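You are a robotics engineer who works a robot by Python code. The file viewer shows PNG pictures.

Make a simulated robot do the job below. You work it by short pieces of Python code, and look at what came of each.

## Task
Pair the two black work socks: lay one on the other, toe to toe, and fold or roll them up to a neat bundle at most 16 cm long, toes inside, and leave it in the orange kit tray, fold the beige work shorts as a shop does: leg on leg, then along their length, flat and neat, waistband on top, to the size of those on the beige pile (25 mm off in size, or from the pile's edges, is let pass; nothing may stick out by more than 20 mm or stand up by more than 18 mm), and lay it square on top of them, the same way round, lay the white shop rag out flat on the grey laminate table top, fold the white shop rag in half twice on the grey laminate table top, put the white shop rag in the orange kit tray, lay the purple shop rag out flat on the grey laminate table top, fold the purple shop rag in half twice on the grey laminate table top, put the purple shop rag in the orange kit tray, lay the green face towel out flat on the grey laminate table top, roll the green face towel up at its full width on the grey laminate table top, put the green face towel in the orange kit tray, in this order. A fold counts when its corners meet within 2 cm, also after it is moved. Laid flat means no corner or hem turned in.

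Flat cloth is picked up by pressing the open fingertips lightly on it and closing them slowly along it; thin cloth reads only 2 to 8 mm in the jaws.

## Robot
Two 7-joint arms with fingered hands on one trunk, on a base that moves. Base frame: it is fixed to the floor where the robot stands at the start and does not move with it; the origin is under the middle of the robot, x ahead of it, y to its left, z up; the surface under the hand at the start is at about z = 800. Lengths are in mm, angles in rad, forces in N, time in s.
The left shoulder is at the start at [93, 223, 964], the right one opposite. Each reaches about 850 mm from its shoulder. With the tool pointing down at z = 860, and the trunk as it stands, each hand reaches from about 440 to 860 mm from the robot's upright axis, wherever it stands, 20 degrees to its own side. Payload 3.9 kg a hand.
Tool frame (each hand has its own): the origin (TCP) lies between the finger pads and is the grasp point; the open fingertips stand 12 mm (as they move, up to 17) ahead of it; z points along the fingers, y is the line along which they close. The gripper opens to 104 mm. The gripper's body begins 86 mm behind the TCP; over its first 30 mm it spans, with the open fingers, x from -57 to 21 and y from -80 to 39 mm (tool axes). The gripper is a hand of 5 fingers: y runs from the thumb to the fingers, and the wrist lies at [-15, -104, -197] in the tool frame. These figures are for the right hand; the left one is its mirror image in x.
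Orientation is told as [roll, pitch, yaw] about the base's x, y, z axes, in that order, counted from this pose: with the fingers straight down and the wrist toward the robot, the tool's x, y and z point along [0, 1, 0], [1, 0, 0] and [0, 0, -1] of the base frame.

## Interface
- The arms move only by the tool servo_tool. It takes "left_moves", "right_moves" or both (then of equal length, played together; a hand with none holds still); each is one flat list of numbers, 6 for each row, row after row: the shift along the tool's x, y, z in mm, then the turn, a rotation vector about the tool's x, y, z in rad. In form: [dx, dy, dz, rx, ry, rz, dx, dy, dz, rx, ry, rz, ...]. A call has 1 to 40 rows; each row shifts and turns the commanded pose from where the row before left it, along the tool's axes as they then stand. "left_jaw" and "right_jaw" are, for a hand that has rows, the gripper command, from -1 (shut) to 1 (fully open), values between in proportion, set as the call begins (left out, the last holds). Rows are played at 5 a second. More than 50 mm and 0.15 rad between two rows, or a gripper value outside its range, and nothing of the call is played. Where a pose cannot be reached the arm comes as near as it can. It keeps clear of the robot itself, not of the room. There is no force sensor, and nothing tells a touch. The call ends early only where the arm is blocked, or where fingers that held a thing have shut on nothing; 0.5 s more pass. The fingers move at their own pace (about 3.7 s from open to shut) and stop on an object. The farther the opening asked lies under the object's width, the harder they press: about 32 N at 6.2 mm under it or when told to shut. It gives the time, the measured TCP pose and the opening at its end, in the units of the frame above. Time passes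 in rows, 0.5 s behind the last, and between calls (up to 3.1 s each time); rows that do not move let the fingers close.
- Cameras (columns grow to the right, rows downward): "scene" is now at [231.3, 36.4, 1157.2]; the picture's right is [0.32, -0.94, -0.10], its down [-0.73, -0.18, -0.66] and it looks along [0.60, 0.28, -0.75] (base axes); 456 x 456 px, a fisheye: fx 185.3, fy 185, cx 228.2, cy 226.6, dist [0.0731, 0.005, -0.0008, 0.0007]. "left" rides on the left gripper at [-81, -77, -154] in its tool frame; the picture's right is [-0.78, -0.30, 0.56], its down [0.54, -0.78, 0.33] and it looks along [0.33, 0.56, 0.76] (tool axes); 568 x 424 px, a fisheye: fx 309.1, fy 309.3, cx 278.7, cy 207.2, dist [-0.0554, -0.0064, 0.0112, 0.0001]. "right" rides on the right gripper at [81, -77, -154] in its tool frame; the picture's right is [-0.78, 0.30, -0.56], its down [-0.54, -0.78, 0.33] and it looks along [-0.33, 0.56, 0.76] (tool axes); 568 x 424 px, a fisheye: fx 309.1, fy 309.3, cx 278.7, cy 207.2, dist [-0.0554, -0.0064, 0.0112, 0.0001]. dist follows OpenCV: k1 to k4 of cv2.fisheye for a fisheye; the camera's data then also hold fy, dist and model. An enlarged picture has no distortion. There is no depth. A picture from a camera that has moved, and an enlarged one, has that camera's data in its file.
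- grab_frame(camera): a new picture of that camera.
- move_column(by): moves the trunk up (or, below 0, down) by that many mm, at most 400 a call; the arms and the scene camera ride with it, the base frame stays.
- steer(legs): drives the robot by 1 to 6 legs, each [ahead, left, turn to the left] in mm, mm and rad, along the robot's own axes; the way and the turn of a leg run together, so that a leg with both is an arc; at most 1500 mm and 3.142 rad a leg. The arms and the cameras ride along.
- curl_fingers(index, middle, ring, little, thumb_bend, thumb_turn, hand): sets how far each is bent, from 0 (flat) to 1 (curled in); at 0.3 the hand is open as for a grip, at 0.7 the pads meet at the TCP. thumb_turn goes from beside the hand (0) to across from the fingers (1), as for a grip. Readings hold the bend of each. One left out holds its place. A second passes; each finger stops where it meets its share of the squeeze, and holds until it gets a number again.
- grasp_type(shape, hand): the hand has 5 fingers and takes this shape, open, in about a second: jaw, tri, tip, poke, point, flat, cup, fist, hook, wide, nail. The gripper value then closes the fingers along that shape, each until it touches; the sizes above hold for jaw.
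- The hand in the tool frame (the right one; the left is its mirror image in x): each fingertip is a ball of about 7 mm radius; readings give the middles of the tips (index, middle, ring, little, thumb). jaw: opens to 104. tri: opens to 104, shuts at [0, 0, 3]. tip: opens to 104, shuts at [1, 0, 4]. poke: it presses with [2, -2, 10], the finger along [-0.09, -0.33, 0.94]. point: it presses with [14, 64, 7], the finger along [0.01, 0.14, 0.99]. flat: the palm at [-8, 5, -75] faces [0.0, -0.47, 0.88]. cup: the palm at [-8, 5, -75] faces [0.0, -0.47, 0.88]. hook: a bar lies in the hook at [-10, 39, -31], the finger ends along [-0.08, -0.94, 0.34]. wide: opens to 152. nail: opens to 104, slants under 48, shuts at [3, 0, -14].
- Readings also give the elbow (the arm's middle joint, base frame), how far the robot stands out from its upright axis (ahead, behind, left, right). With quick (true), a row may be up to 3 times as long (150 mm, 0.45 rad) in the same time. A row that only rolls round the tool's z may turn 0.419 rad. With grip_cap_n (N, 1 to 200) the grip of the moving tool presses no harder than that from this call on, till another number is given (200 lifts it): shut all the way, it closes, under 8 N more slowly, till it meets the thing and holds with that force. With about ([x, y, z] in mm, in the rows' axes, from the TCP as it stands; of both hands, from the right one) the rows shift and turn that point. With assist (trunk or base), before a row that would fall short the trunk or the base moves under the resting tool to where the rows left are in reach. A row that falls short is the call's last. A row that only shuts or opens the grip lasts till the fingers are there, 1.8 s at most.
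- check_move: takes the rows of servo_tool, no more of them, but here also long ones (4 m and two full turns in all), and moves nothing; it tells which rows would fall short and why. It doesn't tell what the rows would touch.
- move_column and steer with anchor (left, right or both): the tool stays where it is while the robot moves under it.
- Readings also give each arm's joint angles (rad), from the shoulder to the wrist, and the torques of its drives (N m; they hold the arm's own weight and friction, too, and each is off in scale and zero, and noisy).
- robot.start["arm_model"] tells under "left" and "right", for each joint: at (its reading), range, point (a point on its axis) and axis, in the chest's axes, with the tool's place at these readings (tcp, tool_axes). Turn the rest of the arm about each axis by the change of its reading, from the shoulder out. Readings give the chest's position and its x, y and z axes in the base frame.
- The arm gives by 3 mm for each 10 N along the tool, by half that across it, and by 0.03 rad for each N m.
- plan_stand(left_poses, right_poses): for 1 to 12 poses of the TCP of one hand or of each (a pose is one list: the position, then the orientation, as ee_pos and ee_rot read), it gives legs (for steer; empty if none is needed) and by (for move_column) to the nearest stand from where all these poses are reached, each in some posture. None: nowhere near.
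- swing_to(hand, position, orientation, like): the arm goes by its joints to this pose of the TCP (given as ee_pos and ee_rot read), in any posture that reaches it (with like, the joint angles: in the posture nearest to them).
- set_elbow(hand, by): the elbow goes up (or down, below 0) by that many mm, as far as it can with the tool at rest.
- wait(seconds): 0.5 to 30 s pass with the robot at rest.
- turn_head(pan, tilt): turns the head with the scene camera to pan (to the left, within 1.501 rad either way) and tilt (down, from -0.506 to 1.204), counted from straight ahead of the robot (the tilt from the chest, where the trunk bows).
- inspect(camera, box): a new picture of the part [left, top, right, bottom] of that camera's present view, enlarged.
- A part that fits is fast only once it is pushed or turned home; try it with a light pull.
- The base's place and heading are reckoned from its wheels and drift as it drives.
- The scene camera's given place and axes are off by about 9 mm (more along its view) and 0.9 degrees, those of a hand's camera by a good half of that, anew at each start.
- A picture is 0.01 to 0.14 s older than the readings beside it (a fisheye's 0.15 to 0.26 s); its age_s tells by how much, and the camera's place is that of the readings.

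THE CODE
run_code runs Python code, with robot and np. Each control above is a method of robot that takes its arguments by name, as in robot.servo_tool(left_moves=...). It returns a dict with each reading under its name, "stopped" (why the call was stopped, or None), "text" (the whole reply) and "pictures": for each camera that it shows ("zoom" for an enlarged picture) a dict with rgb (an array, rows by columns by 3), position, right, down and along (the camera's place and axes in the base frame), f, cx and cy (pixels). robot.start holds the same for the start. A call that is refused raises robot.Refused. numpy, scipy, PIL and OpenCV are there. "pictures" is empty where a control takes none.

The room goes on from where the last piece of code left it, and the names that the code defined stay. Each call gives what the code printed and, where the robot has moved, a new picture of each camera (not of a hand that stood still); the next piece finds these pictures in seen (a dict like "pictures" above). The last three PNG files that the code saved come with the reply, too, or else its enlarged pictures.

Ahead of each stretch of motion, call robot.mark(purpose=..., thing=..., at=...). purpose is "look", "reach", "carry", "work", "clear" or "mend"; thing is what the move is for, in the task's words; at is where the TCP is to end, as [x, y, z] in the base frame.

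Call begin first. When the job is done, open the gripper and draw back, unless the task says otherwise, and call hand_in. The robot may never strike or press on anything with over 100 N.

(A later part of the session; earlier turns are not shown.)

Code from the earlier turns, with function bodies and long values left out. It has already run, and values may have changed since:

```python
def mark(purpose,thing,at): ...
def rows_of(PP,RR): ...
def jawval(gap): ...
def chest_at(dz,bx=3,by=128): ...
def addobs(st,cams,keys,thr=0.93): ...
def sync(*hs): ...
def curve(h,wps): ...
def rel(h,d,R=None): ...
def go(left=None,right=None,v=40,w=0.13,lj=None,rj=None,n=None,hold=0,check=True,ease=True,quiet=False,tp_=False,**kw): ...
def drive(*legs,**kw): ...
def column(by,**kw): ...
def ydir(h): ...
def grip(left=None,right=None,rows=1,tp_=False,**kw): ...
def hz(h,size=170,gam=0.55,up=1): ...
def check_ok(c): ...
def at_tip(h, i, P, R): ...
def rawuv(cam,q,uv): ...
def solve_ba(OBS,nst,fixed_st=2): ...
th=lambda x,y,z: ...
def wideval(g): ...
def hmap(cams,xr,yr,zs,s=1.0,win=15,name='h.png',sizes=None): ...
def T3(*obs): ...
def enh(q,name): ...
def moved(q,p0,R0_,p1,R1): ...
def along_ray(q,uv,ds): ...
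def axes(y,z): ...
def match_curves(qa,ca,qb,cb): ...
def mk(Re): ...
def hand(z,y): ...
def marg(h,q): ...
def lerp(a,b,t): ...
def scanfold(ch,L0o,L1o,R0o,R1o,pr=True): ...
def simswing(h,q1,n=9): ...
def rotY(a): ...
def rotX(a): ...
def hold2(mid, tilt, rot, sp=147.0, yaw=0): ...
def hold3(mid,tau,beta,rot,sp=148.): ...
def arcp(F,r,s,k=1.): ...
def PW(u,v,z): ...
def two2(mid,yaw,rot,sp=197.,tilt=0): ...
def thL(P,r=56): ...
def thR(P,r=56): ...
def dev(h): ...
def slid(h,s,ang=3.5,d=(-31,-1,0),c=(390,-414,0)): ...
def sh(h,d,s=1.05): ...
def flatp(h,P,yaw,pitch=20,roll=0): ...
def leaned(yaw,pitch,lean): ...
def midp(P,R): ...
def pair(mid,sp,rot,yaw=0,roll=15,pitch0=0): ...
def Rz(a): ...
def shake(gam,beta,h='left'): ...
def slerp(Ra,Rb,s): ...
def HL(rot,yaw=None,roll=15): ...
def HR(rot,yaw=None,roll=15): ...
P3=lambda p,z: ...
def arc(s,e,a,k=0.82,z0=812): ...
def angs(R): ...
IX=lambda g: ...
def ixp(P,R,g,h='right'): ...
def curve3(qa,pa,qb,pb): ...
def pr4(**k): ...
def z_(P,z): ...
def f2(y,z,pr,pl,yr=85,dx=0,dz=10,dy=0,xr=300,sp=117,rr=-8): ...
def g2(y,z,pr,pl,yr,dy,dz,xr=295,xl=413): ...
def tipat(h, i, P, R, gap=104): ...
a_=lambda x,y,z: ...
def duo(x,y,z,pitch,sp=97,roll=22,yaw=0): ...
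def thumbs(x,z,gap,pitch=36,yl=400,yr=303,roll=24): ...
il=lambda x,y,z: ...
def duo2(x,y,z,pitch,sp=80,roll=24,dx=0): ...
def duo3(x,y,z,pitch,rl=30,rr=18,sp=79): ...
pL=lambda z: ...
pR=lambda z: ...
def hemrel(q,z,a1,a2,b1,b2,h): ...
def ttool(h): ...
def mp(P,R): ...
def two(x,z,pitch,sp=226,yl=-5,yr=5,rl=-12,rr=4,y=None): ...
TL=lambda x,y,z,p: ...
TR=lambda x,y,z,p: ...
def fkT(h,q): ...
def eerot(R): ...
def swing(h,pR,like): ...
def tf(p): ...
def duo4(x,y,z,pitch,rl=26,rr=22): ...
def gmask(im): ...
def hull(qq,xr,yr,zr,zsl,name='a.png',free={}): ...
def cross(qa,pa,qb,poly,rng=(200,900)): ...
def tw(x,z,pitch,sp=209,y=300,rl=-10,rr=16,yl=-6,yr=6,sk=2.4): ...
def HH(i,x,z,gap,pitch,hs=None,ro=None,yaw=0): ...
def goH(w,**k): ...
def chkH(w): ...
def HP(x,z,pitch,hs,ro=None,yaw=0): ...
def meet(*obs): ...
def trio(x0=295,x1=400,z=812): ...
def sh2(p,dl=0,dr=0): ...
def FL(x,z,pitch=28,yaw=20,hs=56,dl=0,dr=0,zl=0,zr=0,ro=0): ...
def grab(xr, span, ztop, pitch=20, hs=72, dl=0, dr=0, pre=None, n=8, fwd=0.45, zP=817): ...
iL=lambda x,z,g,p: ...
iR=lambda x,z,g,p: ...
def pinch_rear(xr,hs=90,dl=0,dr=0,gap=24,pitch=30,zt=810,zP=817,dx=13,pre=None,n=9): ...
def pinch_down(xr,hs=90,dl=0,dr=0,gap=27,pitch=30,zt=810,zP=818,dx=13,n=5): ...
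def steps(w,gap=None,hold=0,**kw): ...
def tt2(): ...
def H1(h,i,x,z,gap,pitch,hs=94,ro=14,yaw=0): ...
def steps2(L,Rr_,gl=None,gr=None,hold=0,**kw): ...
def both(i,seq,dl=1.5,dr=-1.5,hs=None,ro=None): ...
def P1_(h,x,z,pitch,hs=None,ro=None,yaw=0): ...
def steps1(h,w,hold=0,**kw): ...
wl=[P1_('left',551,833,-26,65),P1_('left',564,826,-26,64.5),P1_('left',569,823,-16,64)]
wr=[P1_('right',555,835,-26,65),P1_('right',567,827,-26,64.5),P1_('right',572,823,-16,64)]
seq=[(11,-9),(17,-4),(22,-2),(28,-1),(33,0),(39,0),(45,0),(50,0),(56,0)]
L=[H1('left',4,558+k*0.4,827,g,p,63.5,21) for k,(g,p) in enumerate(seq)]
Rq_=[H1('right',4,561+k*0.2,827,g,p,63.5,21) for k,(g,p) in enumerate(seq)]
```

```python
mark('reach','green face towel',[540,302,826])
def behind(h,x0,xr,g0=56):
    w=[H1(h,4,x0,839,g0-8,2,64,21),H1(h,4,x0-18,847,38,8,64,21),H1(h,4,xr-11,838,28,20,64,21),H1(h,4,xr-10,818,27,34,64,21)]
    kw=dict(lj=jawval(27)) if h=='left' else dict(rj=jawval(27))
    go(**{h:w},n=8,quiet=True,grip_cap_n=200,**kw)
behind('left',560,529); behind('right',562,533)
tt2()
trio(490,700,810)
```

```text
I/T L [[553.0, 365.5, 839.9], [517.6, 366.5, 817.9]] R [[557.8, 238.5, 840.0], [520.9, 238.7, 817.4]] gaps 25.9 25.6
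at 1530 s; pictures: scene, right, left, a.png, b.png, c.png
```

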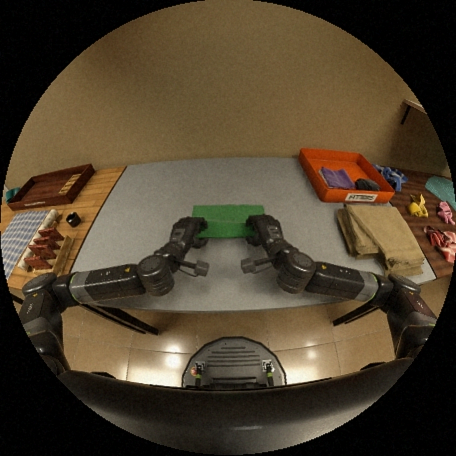

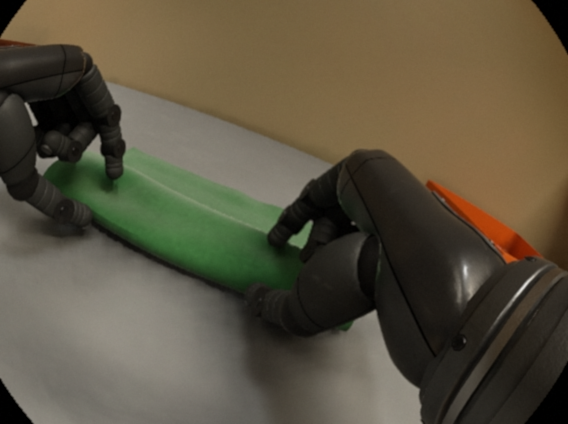

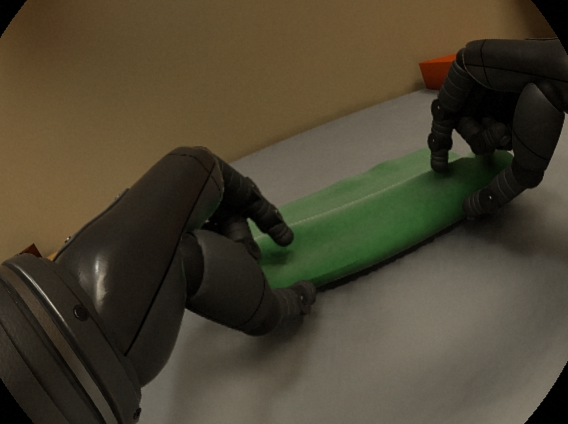

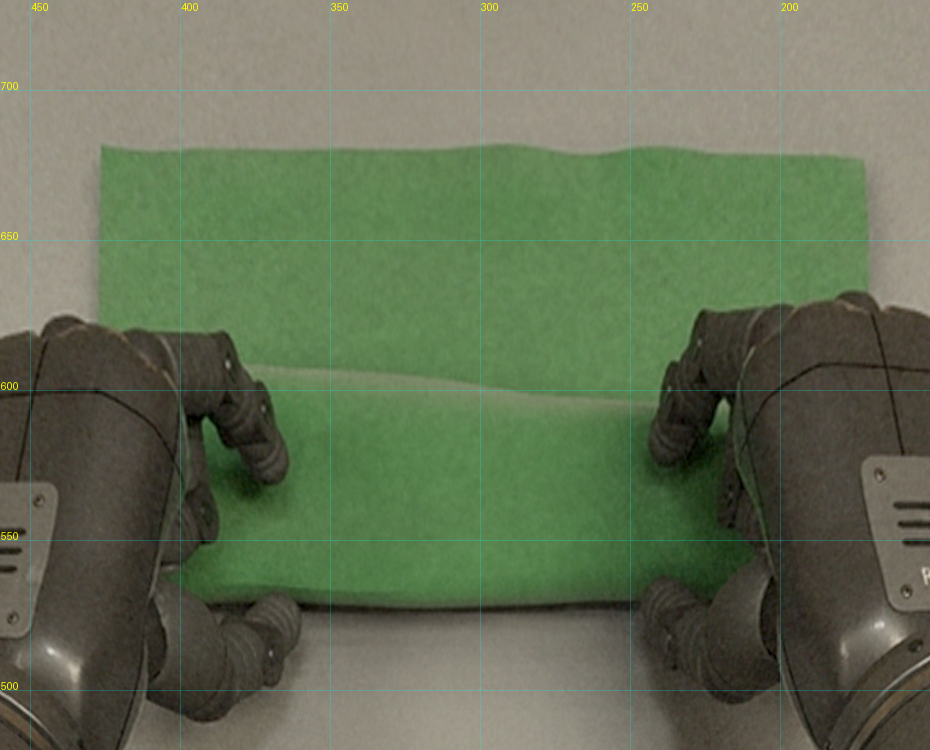

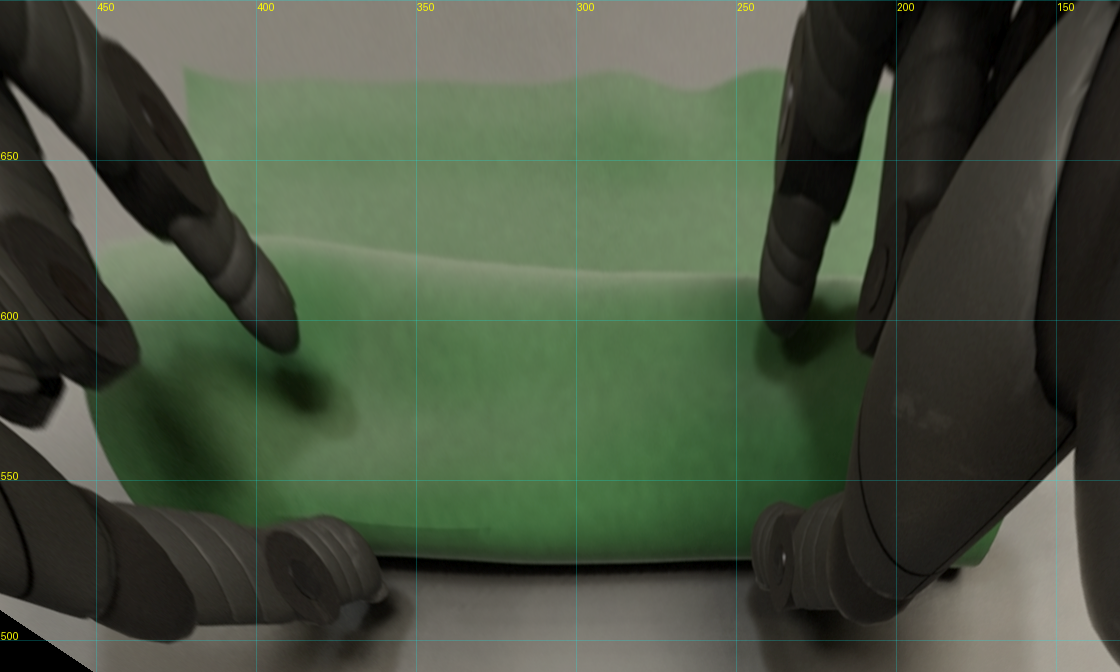

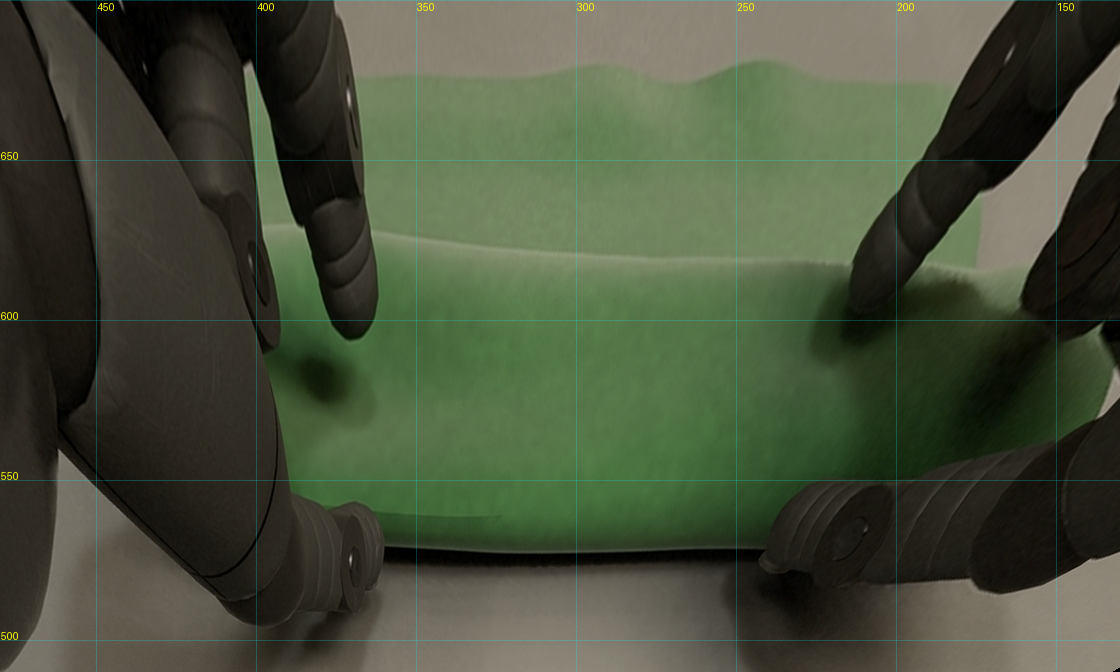

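```python
mark('work','green face towel',[566,380,815])
seq=[(518,817,33,33,66),(517,816,38,31,69),(516,815,44,28,72),(516,814,49,26,75),(516,813,55,24,78),(517,813,61,22,79),(518,813,66,20,79),(519,813,72,17,79),(520,813,77,13,79),(520,813,82,8,79),(520,813,82,3,79),(520,813,82,0.3,79)]
steps1('left',[H1('left',4,x,z,g,p,hs,21-(hs-64)*0.45) for x,z,g,p,hs in seq],hold=2,left_jaw=jawval(82),grip_cap_n=200); tt2()
r=robot.curl_fingers(index=0.73,hand='left'); S=r
r=robot.wait(seconds=0.5); S=r; tt2()
trio(490,700,810)
```

```text
I/T L [[615.8, 380.1, 812.8], [519.3, 380.7, 813.4]] R [[557.7, 237.8, 839.9], [520.7, 237.9, 817.4]] gaps 83.0 25.6
I/T L [[567.2, 376.8, 817.7], [519.4, 380.9, 813.3]] R [[557.8, 237.7, 839.8], [520.8, 237.8, 817.3]] gaps 34.9 25.6
at 1534 s; pictures: scene, left, a.png, b.png, c.png
```

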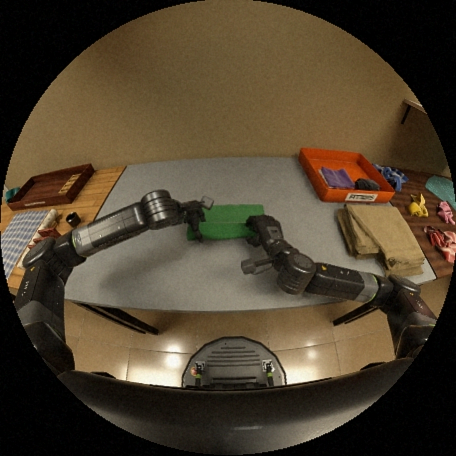

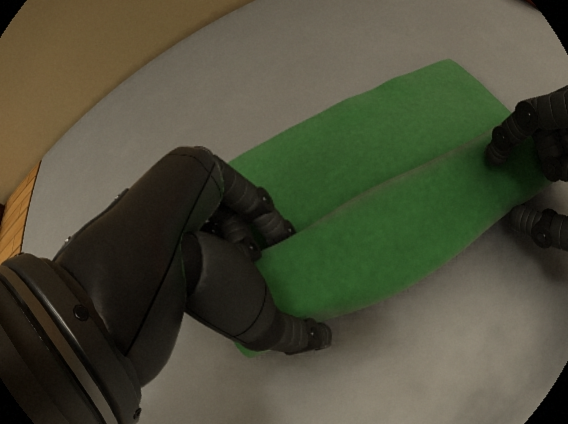

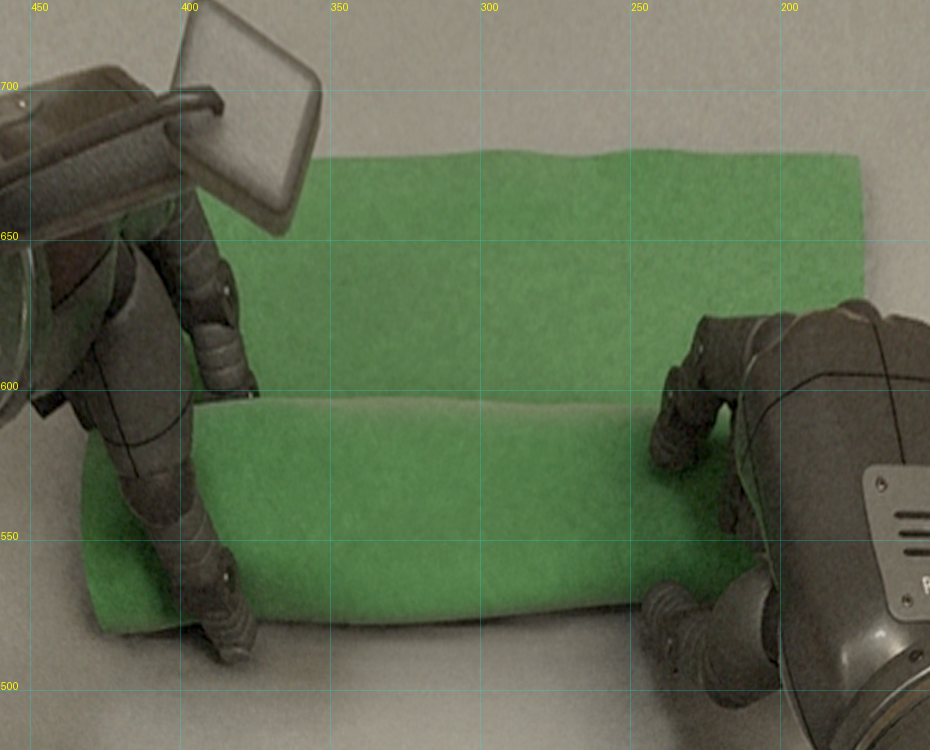

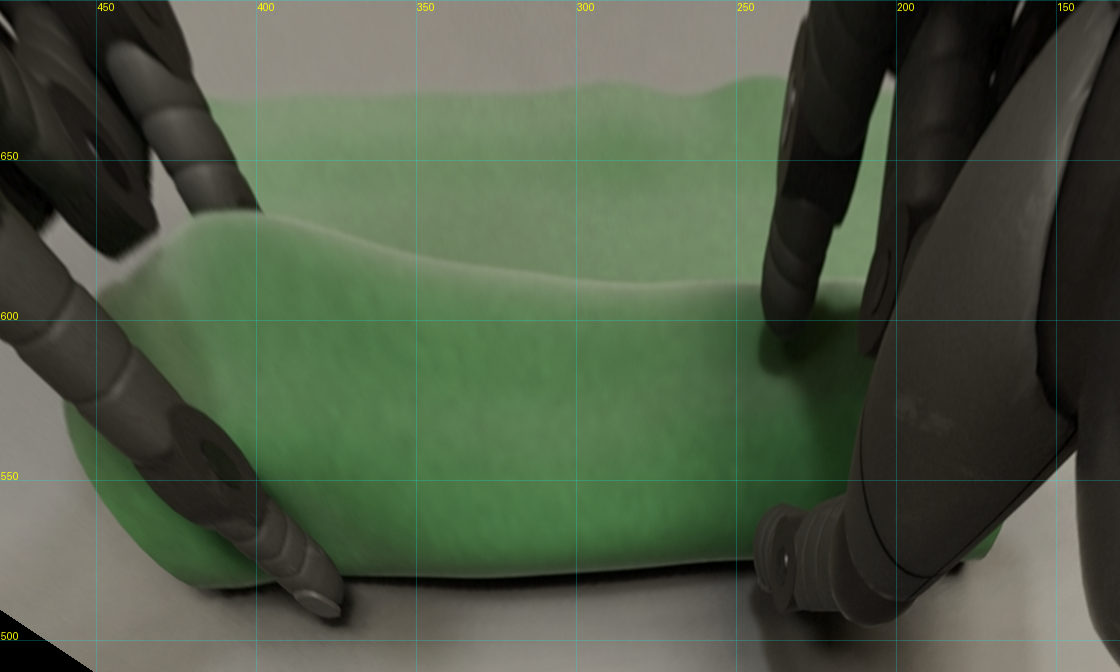

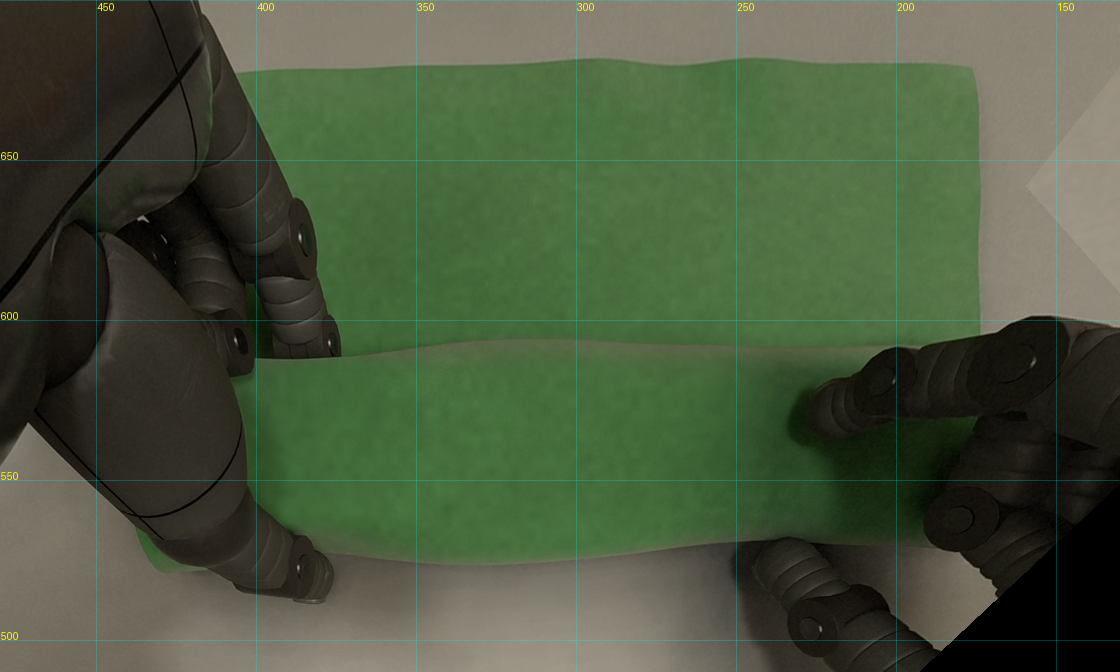

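```python
r=robot.curl_fingers(index=0.45,hand='left'); S=r
r=robot.wait(seconds=0.5); S=r; tt2()
trio(490,700,810)
```

```text
I/T L [[607.4, 375.7, 813.6], [517.8, 380.8, 813.3]] R [[557.8, 237.7, 839.8], [520.8, 237.8, 817.3]] gaps 74.5 25.6
at 1536 s; pictures: scene, left, a.png, b.png, c.png
```

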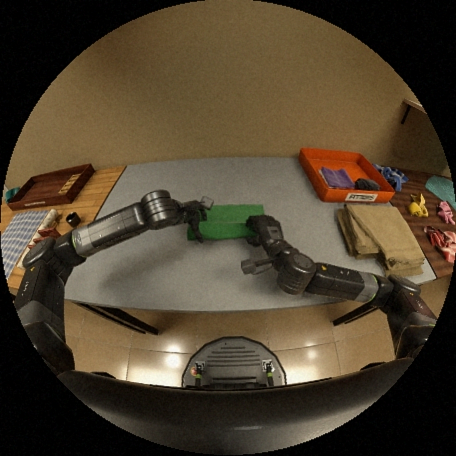

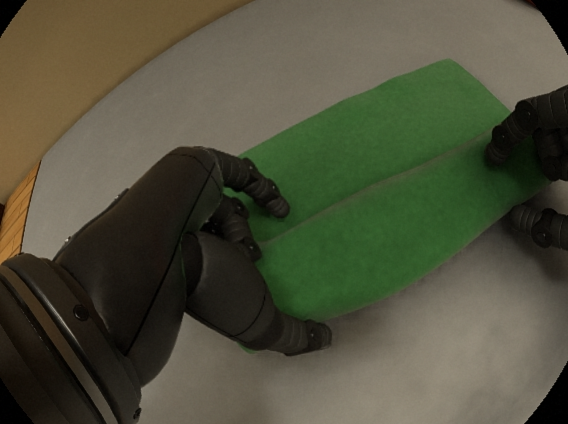

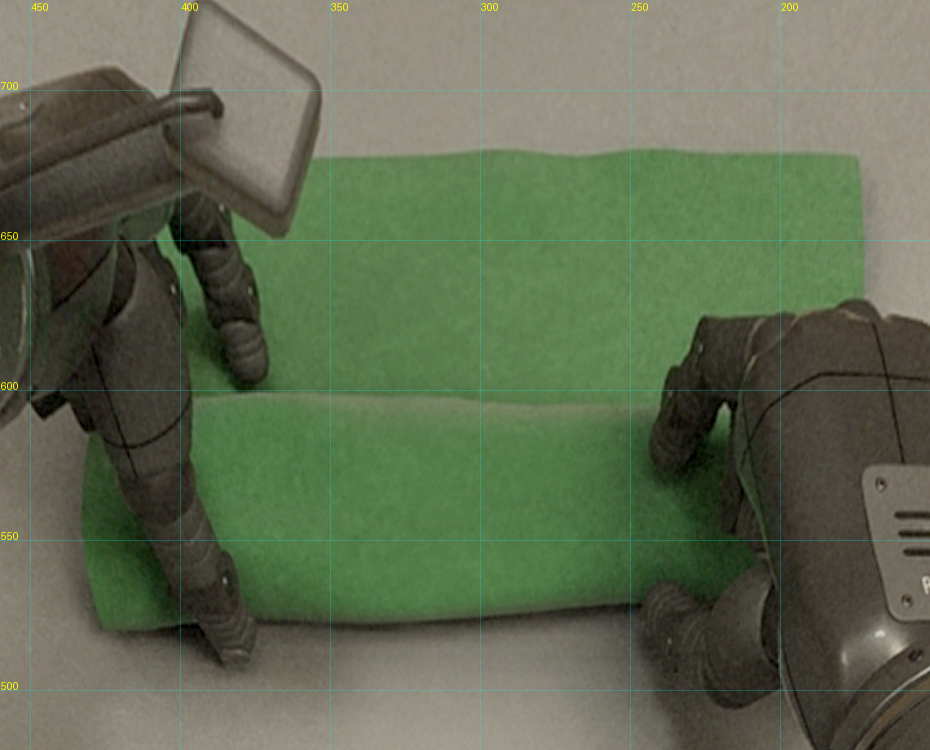

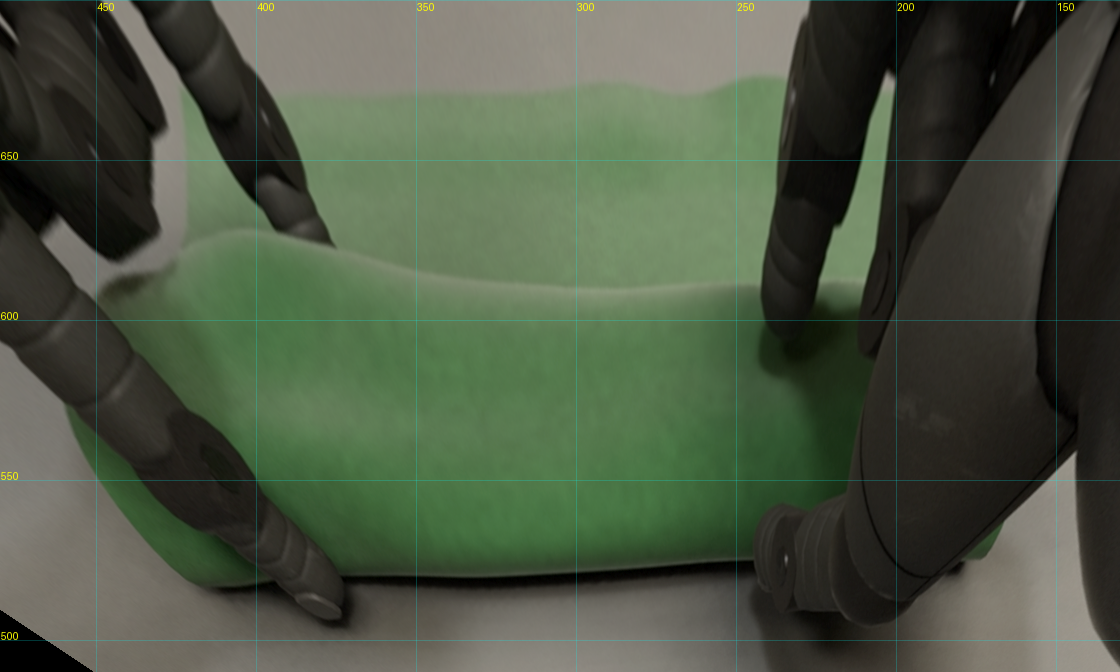

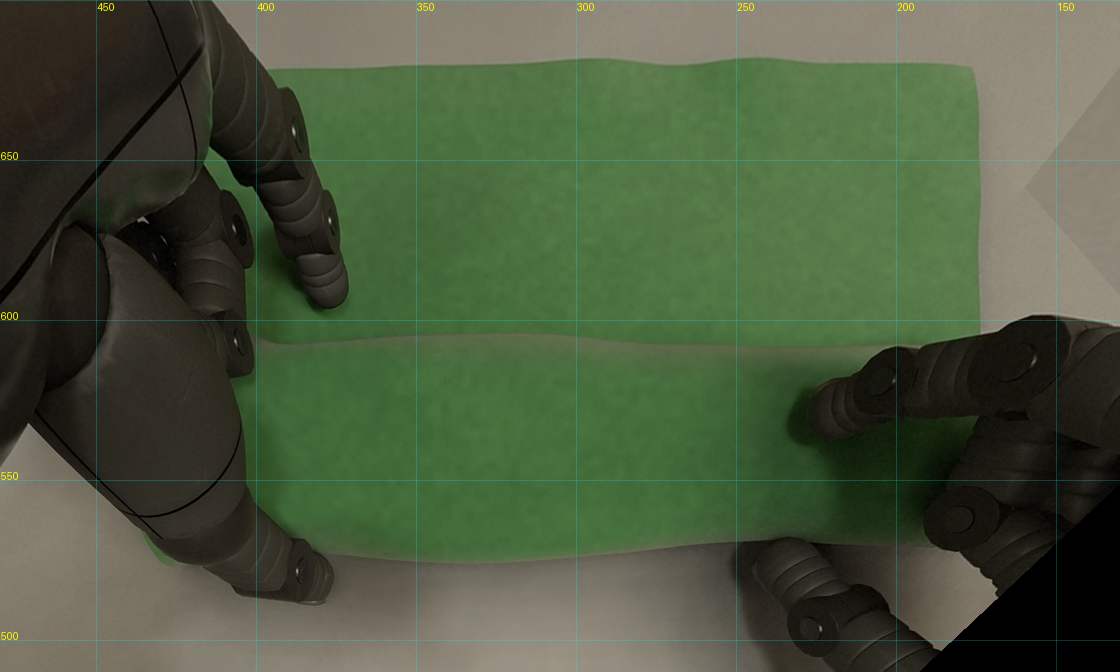

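```python
mark('reach','green face towel',[538,302,818])
steps1('left',[H1('left',4,x,813,82,p,79,14.3) for x,p in [(518,8),(516,16),(515,24)]])
seq=[(514,813,72,28,78),(514,813,66,31,76),(513,813,61,34,74),(513,813,55,36,72),(513,813,50,38,70),(513,813,44,40,68),(513,813,38,42,66),(513,813,33,43,65),(513,813,27,44,65),(513,813,26,44,65)]
steps1('left',[H1('left',4,x,z,g,p,hs,21-(hs-65)*0.48) for x,z,g,p,hs in seq],left_jaw=jawval(26),grip_cap_n=200); tt2()
go(left=[H1('left',4,515,810,26,27,65,21)],right=[H1('right',4,521,810,27,27,64,21)],n=3,hold=1,quiet=True); tt2()
go(left=[P1_('left',535,817,24,65)],right=[P1_('right',541,817,24,64)],n=3,lj=-1,rj=-1,hold=4,quiet=True,grip_cap_n=8); tt2()
trio(490,700,810)
```

```text
I/T L [[541.9, 366.8, 839.8], [512.0, 367.0, 811.8]] R [[557.6, 237.8, 840.0], [520.6, 237.9, 817.5]] gaps 24.8 25.6
I/T L [[550.6, 366.5, 827.2], [514.5, 366.7, 810.3]] R [[558.5, 238.3, 828.1], [520.8, 238.2, 810.1]] gaps 25.1 25.6
I/T L [[541.3, 366.1, 819.2], [526.2, 367.5, 813.4]] R [[547.2, 240.3, 821.0], [529.4, 237.1, 813.0]] gaps 0.0 0.0
at 1542 s; pictures: scene, right, left, a.png, b.png, c.png
```

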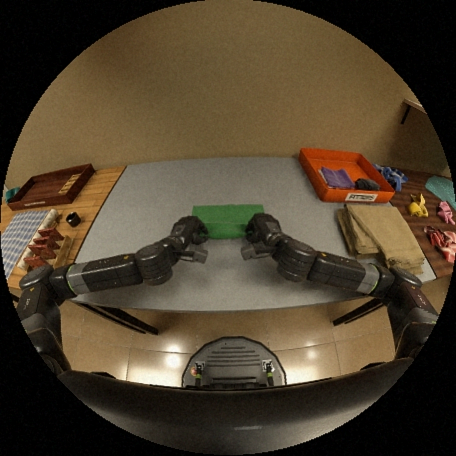

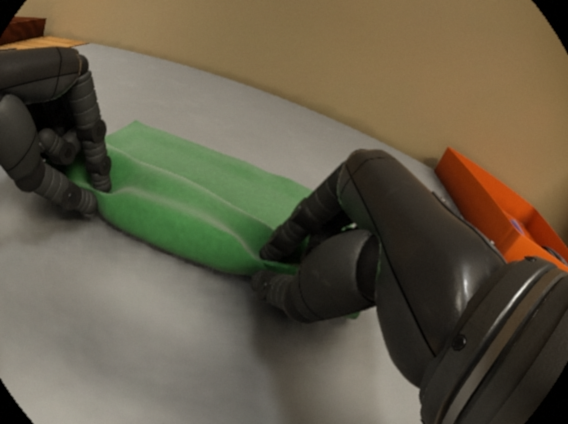

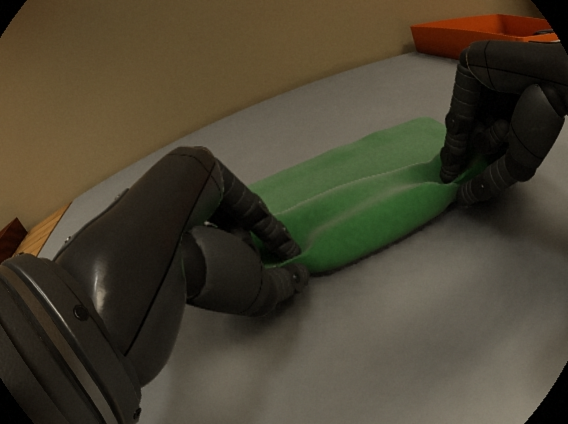

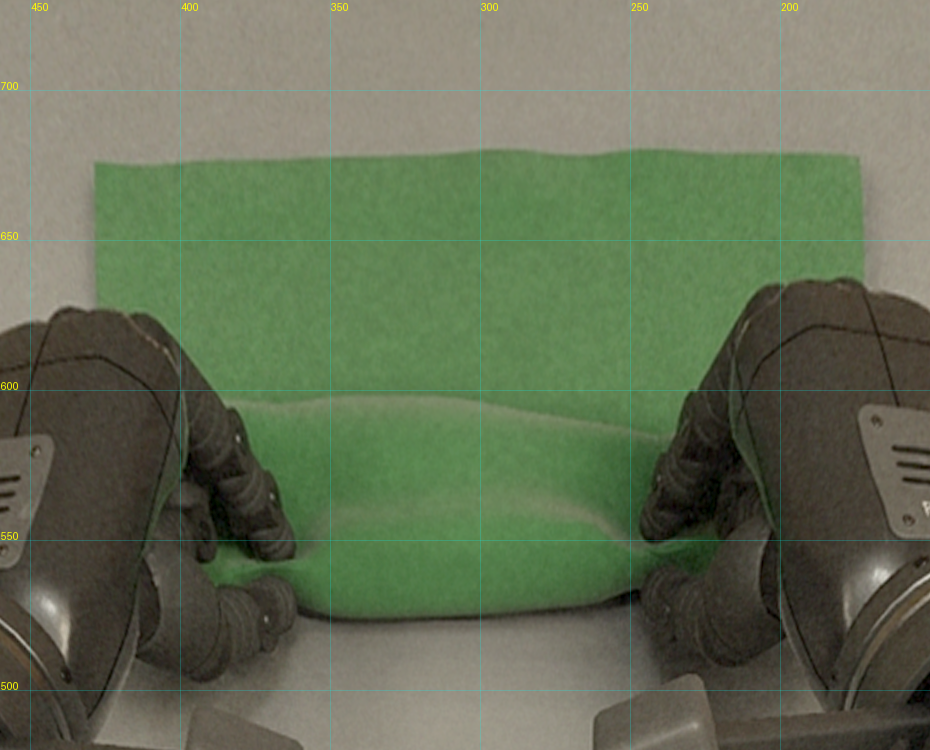

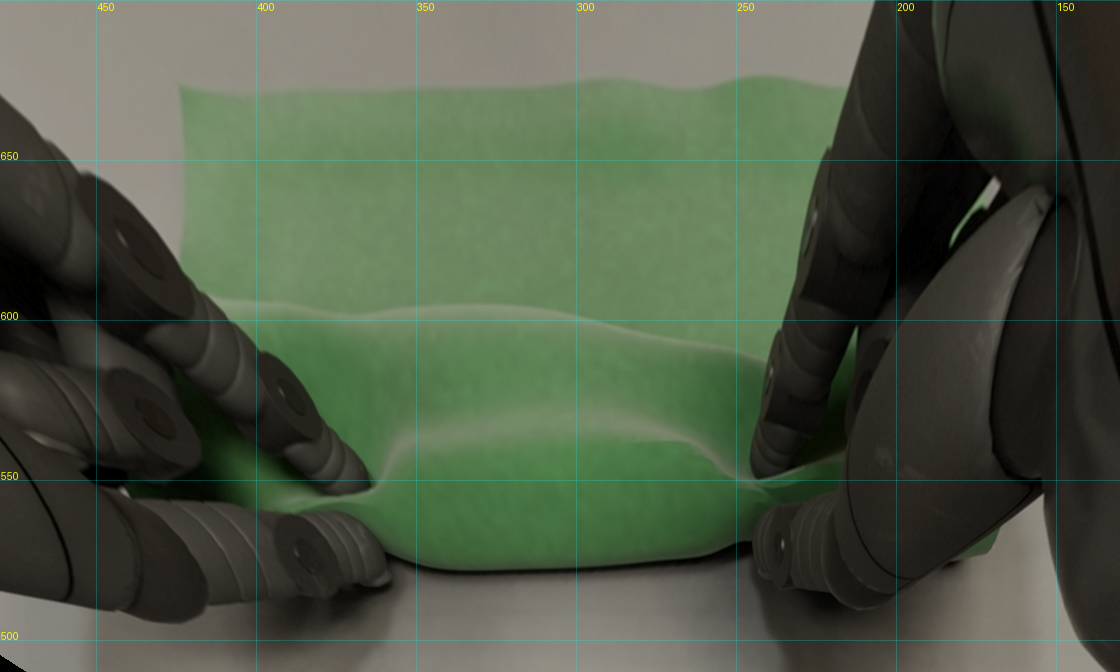

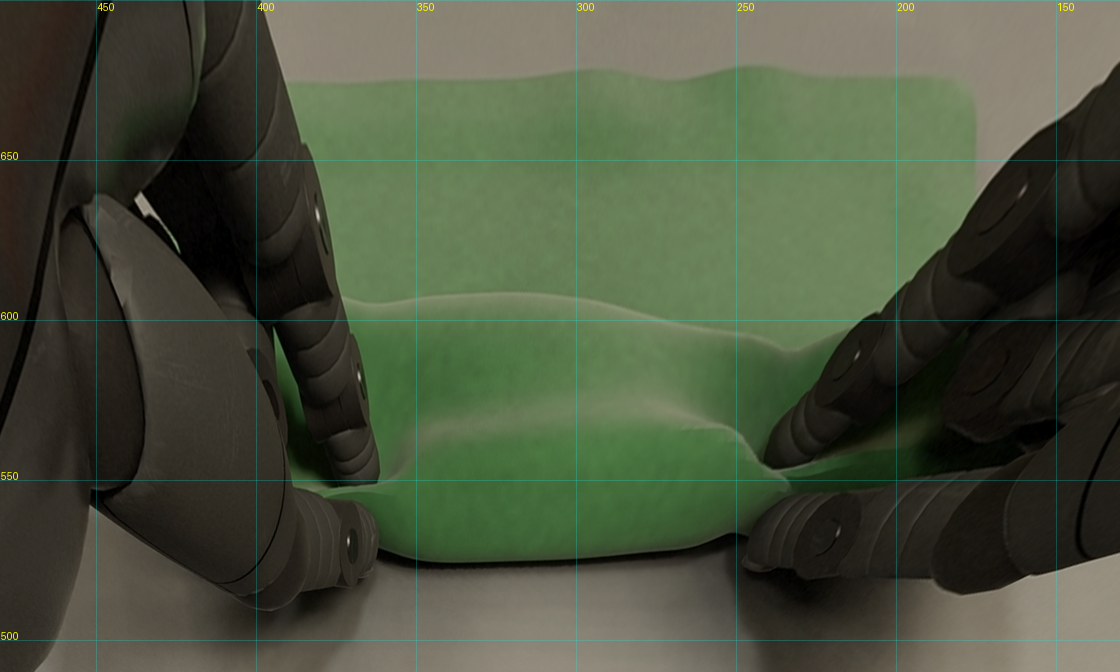

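```python
mark('work','green face towel',[590,302,845])
wl=[P1_('left',542,832,12,66),P1_('left',562,842,-3,67.5),P1_('left',588,845,-17,68)]
wr=[P1_('right',547,832,12,65),P1_('right',566,842,-3,66.5),P1_('right',590,845,-17,67)]
go(left=wl,right=wr,n=9,hold=2,quiet=True); tt2()
trio(510,700,810)
```

```text
I/T L [[594.2, 367.6, 843.0], [579.1, 369.6, 847.7]] R [[593.6, 236.3, 843.8], [577.1, 234.7, 847.5]] gaps 0.0 0.0
at 1545 s; pictures: scene, right, left, a.png, b.png, c.png
```

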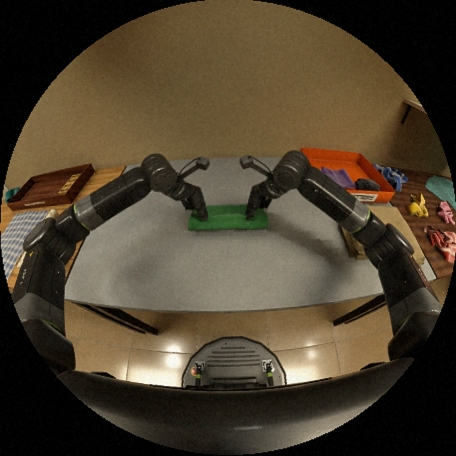

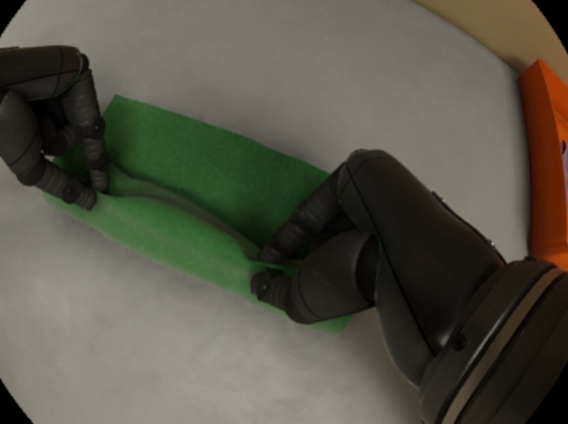

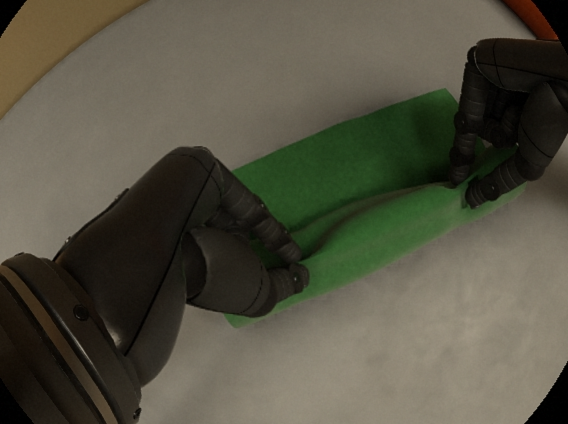

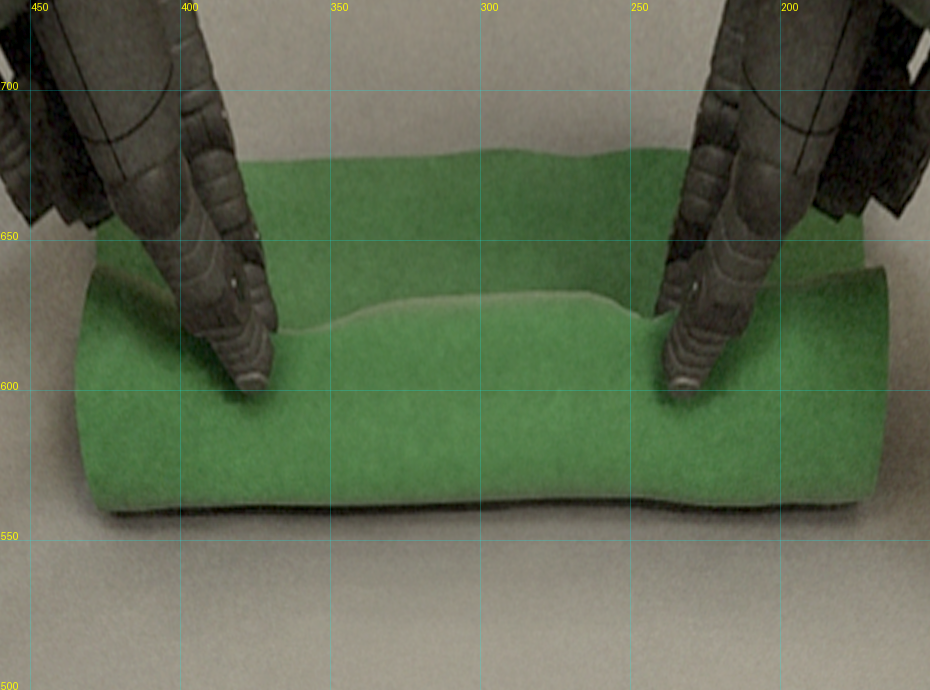

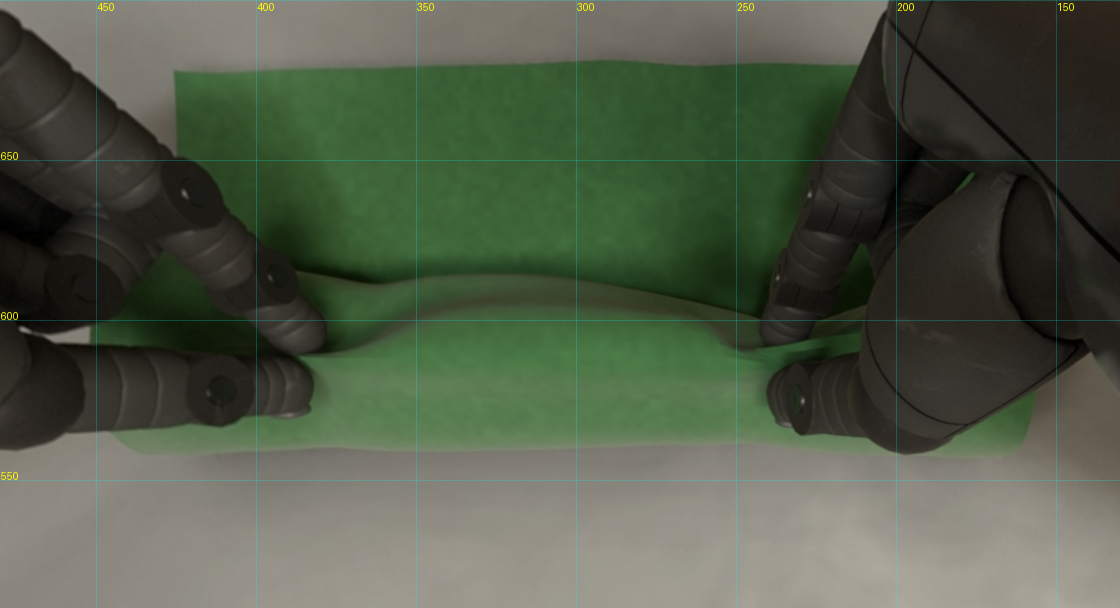

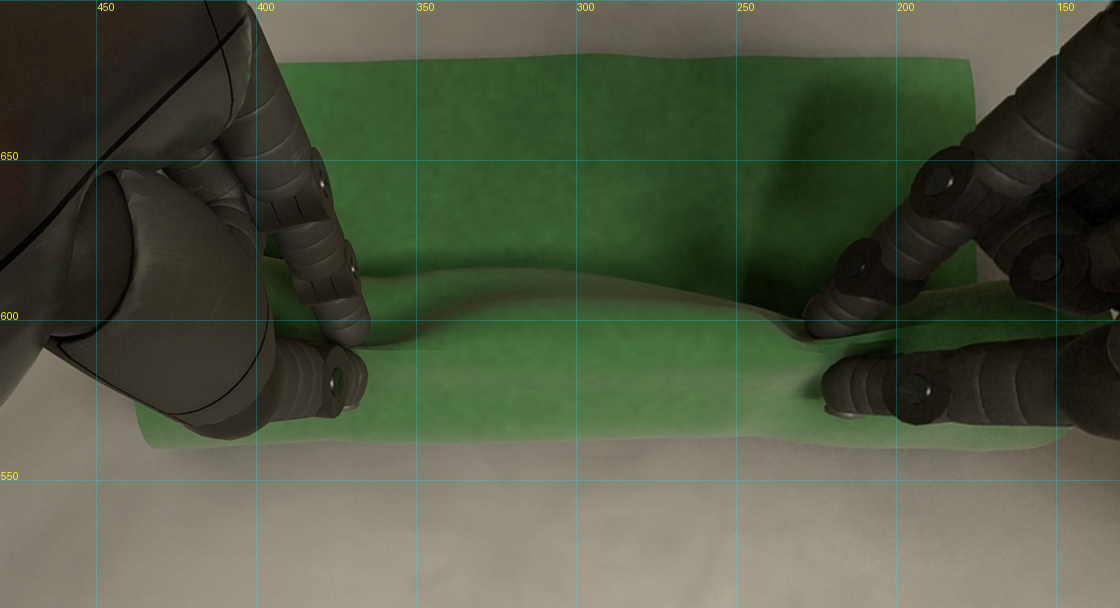

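```python
wl=[P1_('left',609,843,-25,68),P1_('left',626,836,-27,67.5),P1_('left',637,828,-18,67)]
wr=[P1_('right',608,842,-25,67),P1_('right',623,835,-27,66.5),P1_('right',632,828,-18,66)]
go(left=wl,right=wr,n=8,hold=2,quiet=True); tt2()
trio(540,710,810)
```

```text
I/T L [[643.0, 367.2, 823.8], [627.6, 368.8, 830.9]] R [[635.9, 236.7, 826.5], [619.5, 235.1, 830.4]] gaps 0.0 0.0
at 1547 s; pictures: scene, right, left, a.png, b.png, c.png
```

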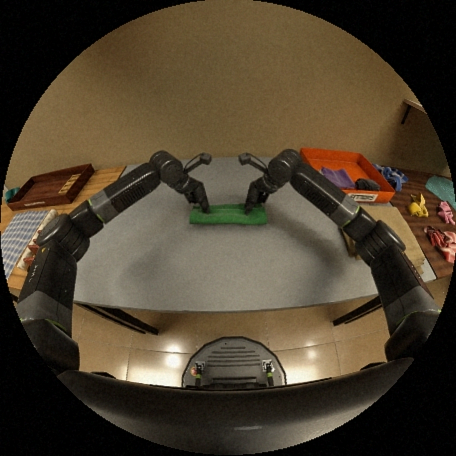

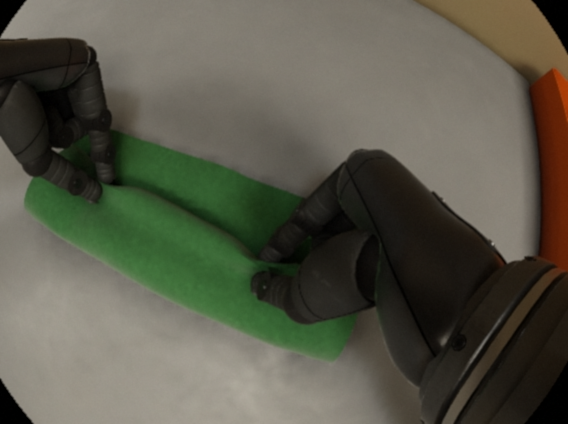

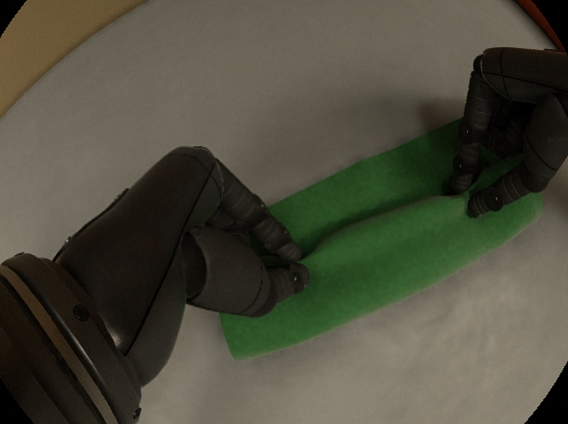

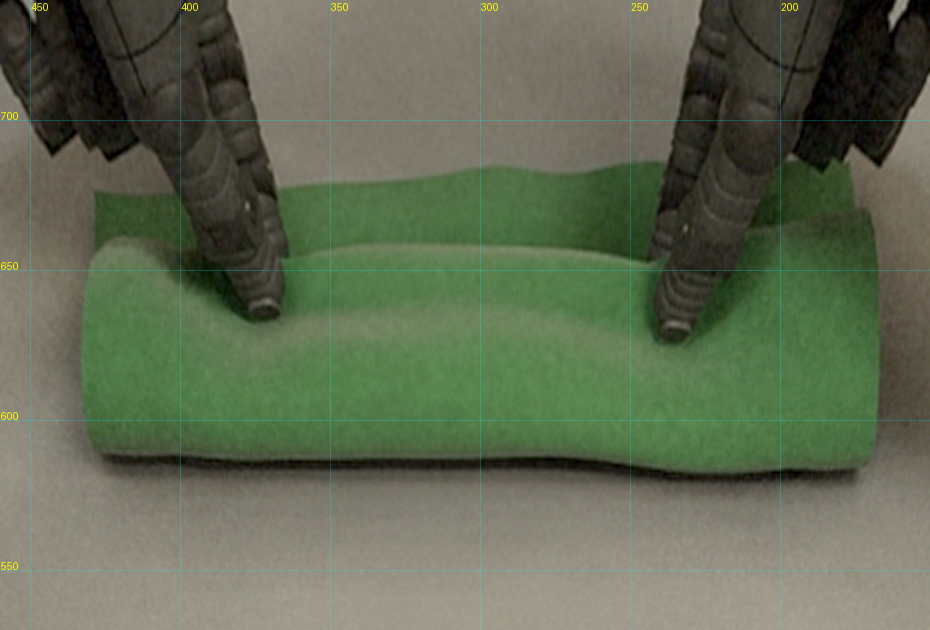

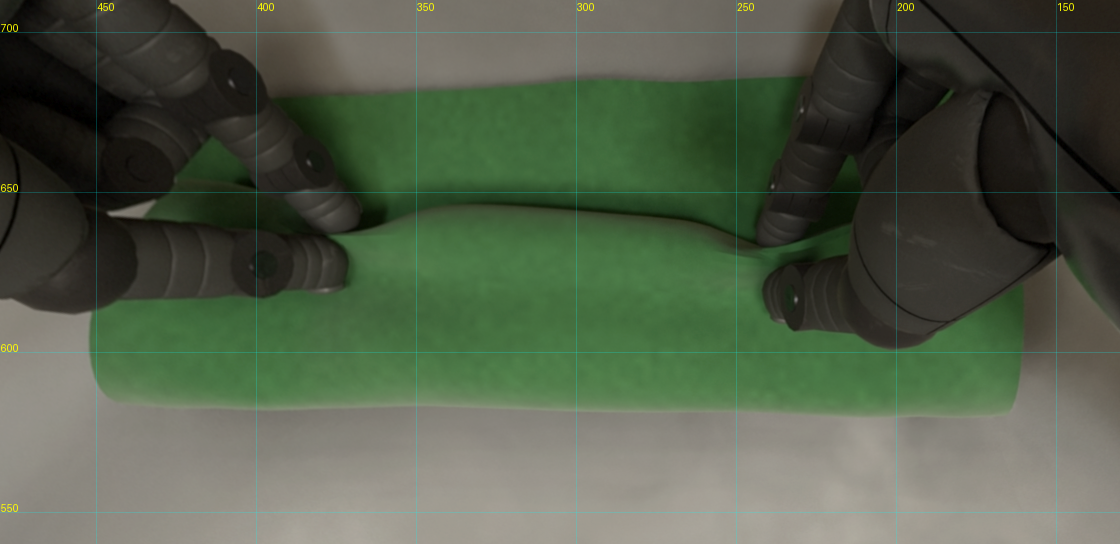

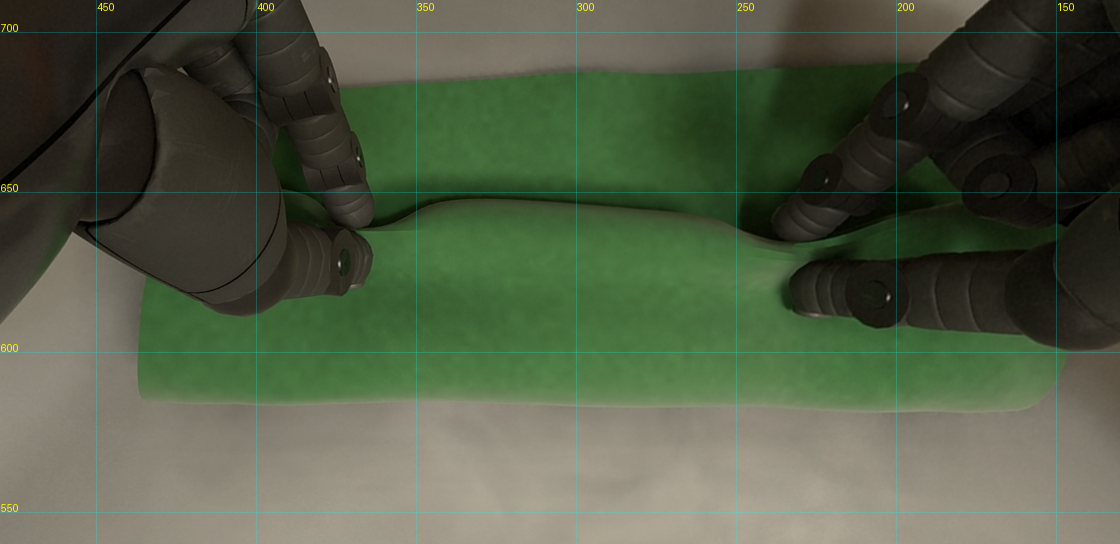

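```python
seq=[(9,-12),(14,-7),(20,-4),(25,-2),(31,0),(36,0)]
L=[H1('left',4,628,830.5-k*0.3,g,p,66.5,21) for k,(g,p) in enumerate(seq)]
Rq_=[H1('right',4,622+k*0.6,830.5-k*0.3,g,p,66,21) for k,(g,p) in enumerate(seq)]
steps2(L,Rq_,36,36,hold=2,grip_cap_n=200); tt2()
trio(540,710,810)
```

```text
I/T L [[677.0, 368.5, 828.4], [625.8, 368.4, 829.5]] R [[675.3, 236.7, 828.5], [624.3, 237.5, 829.5]] gaps 33.3 35.8
at 1549 s; pictures: scene, right, left, a.png, b.png, c.png
```

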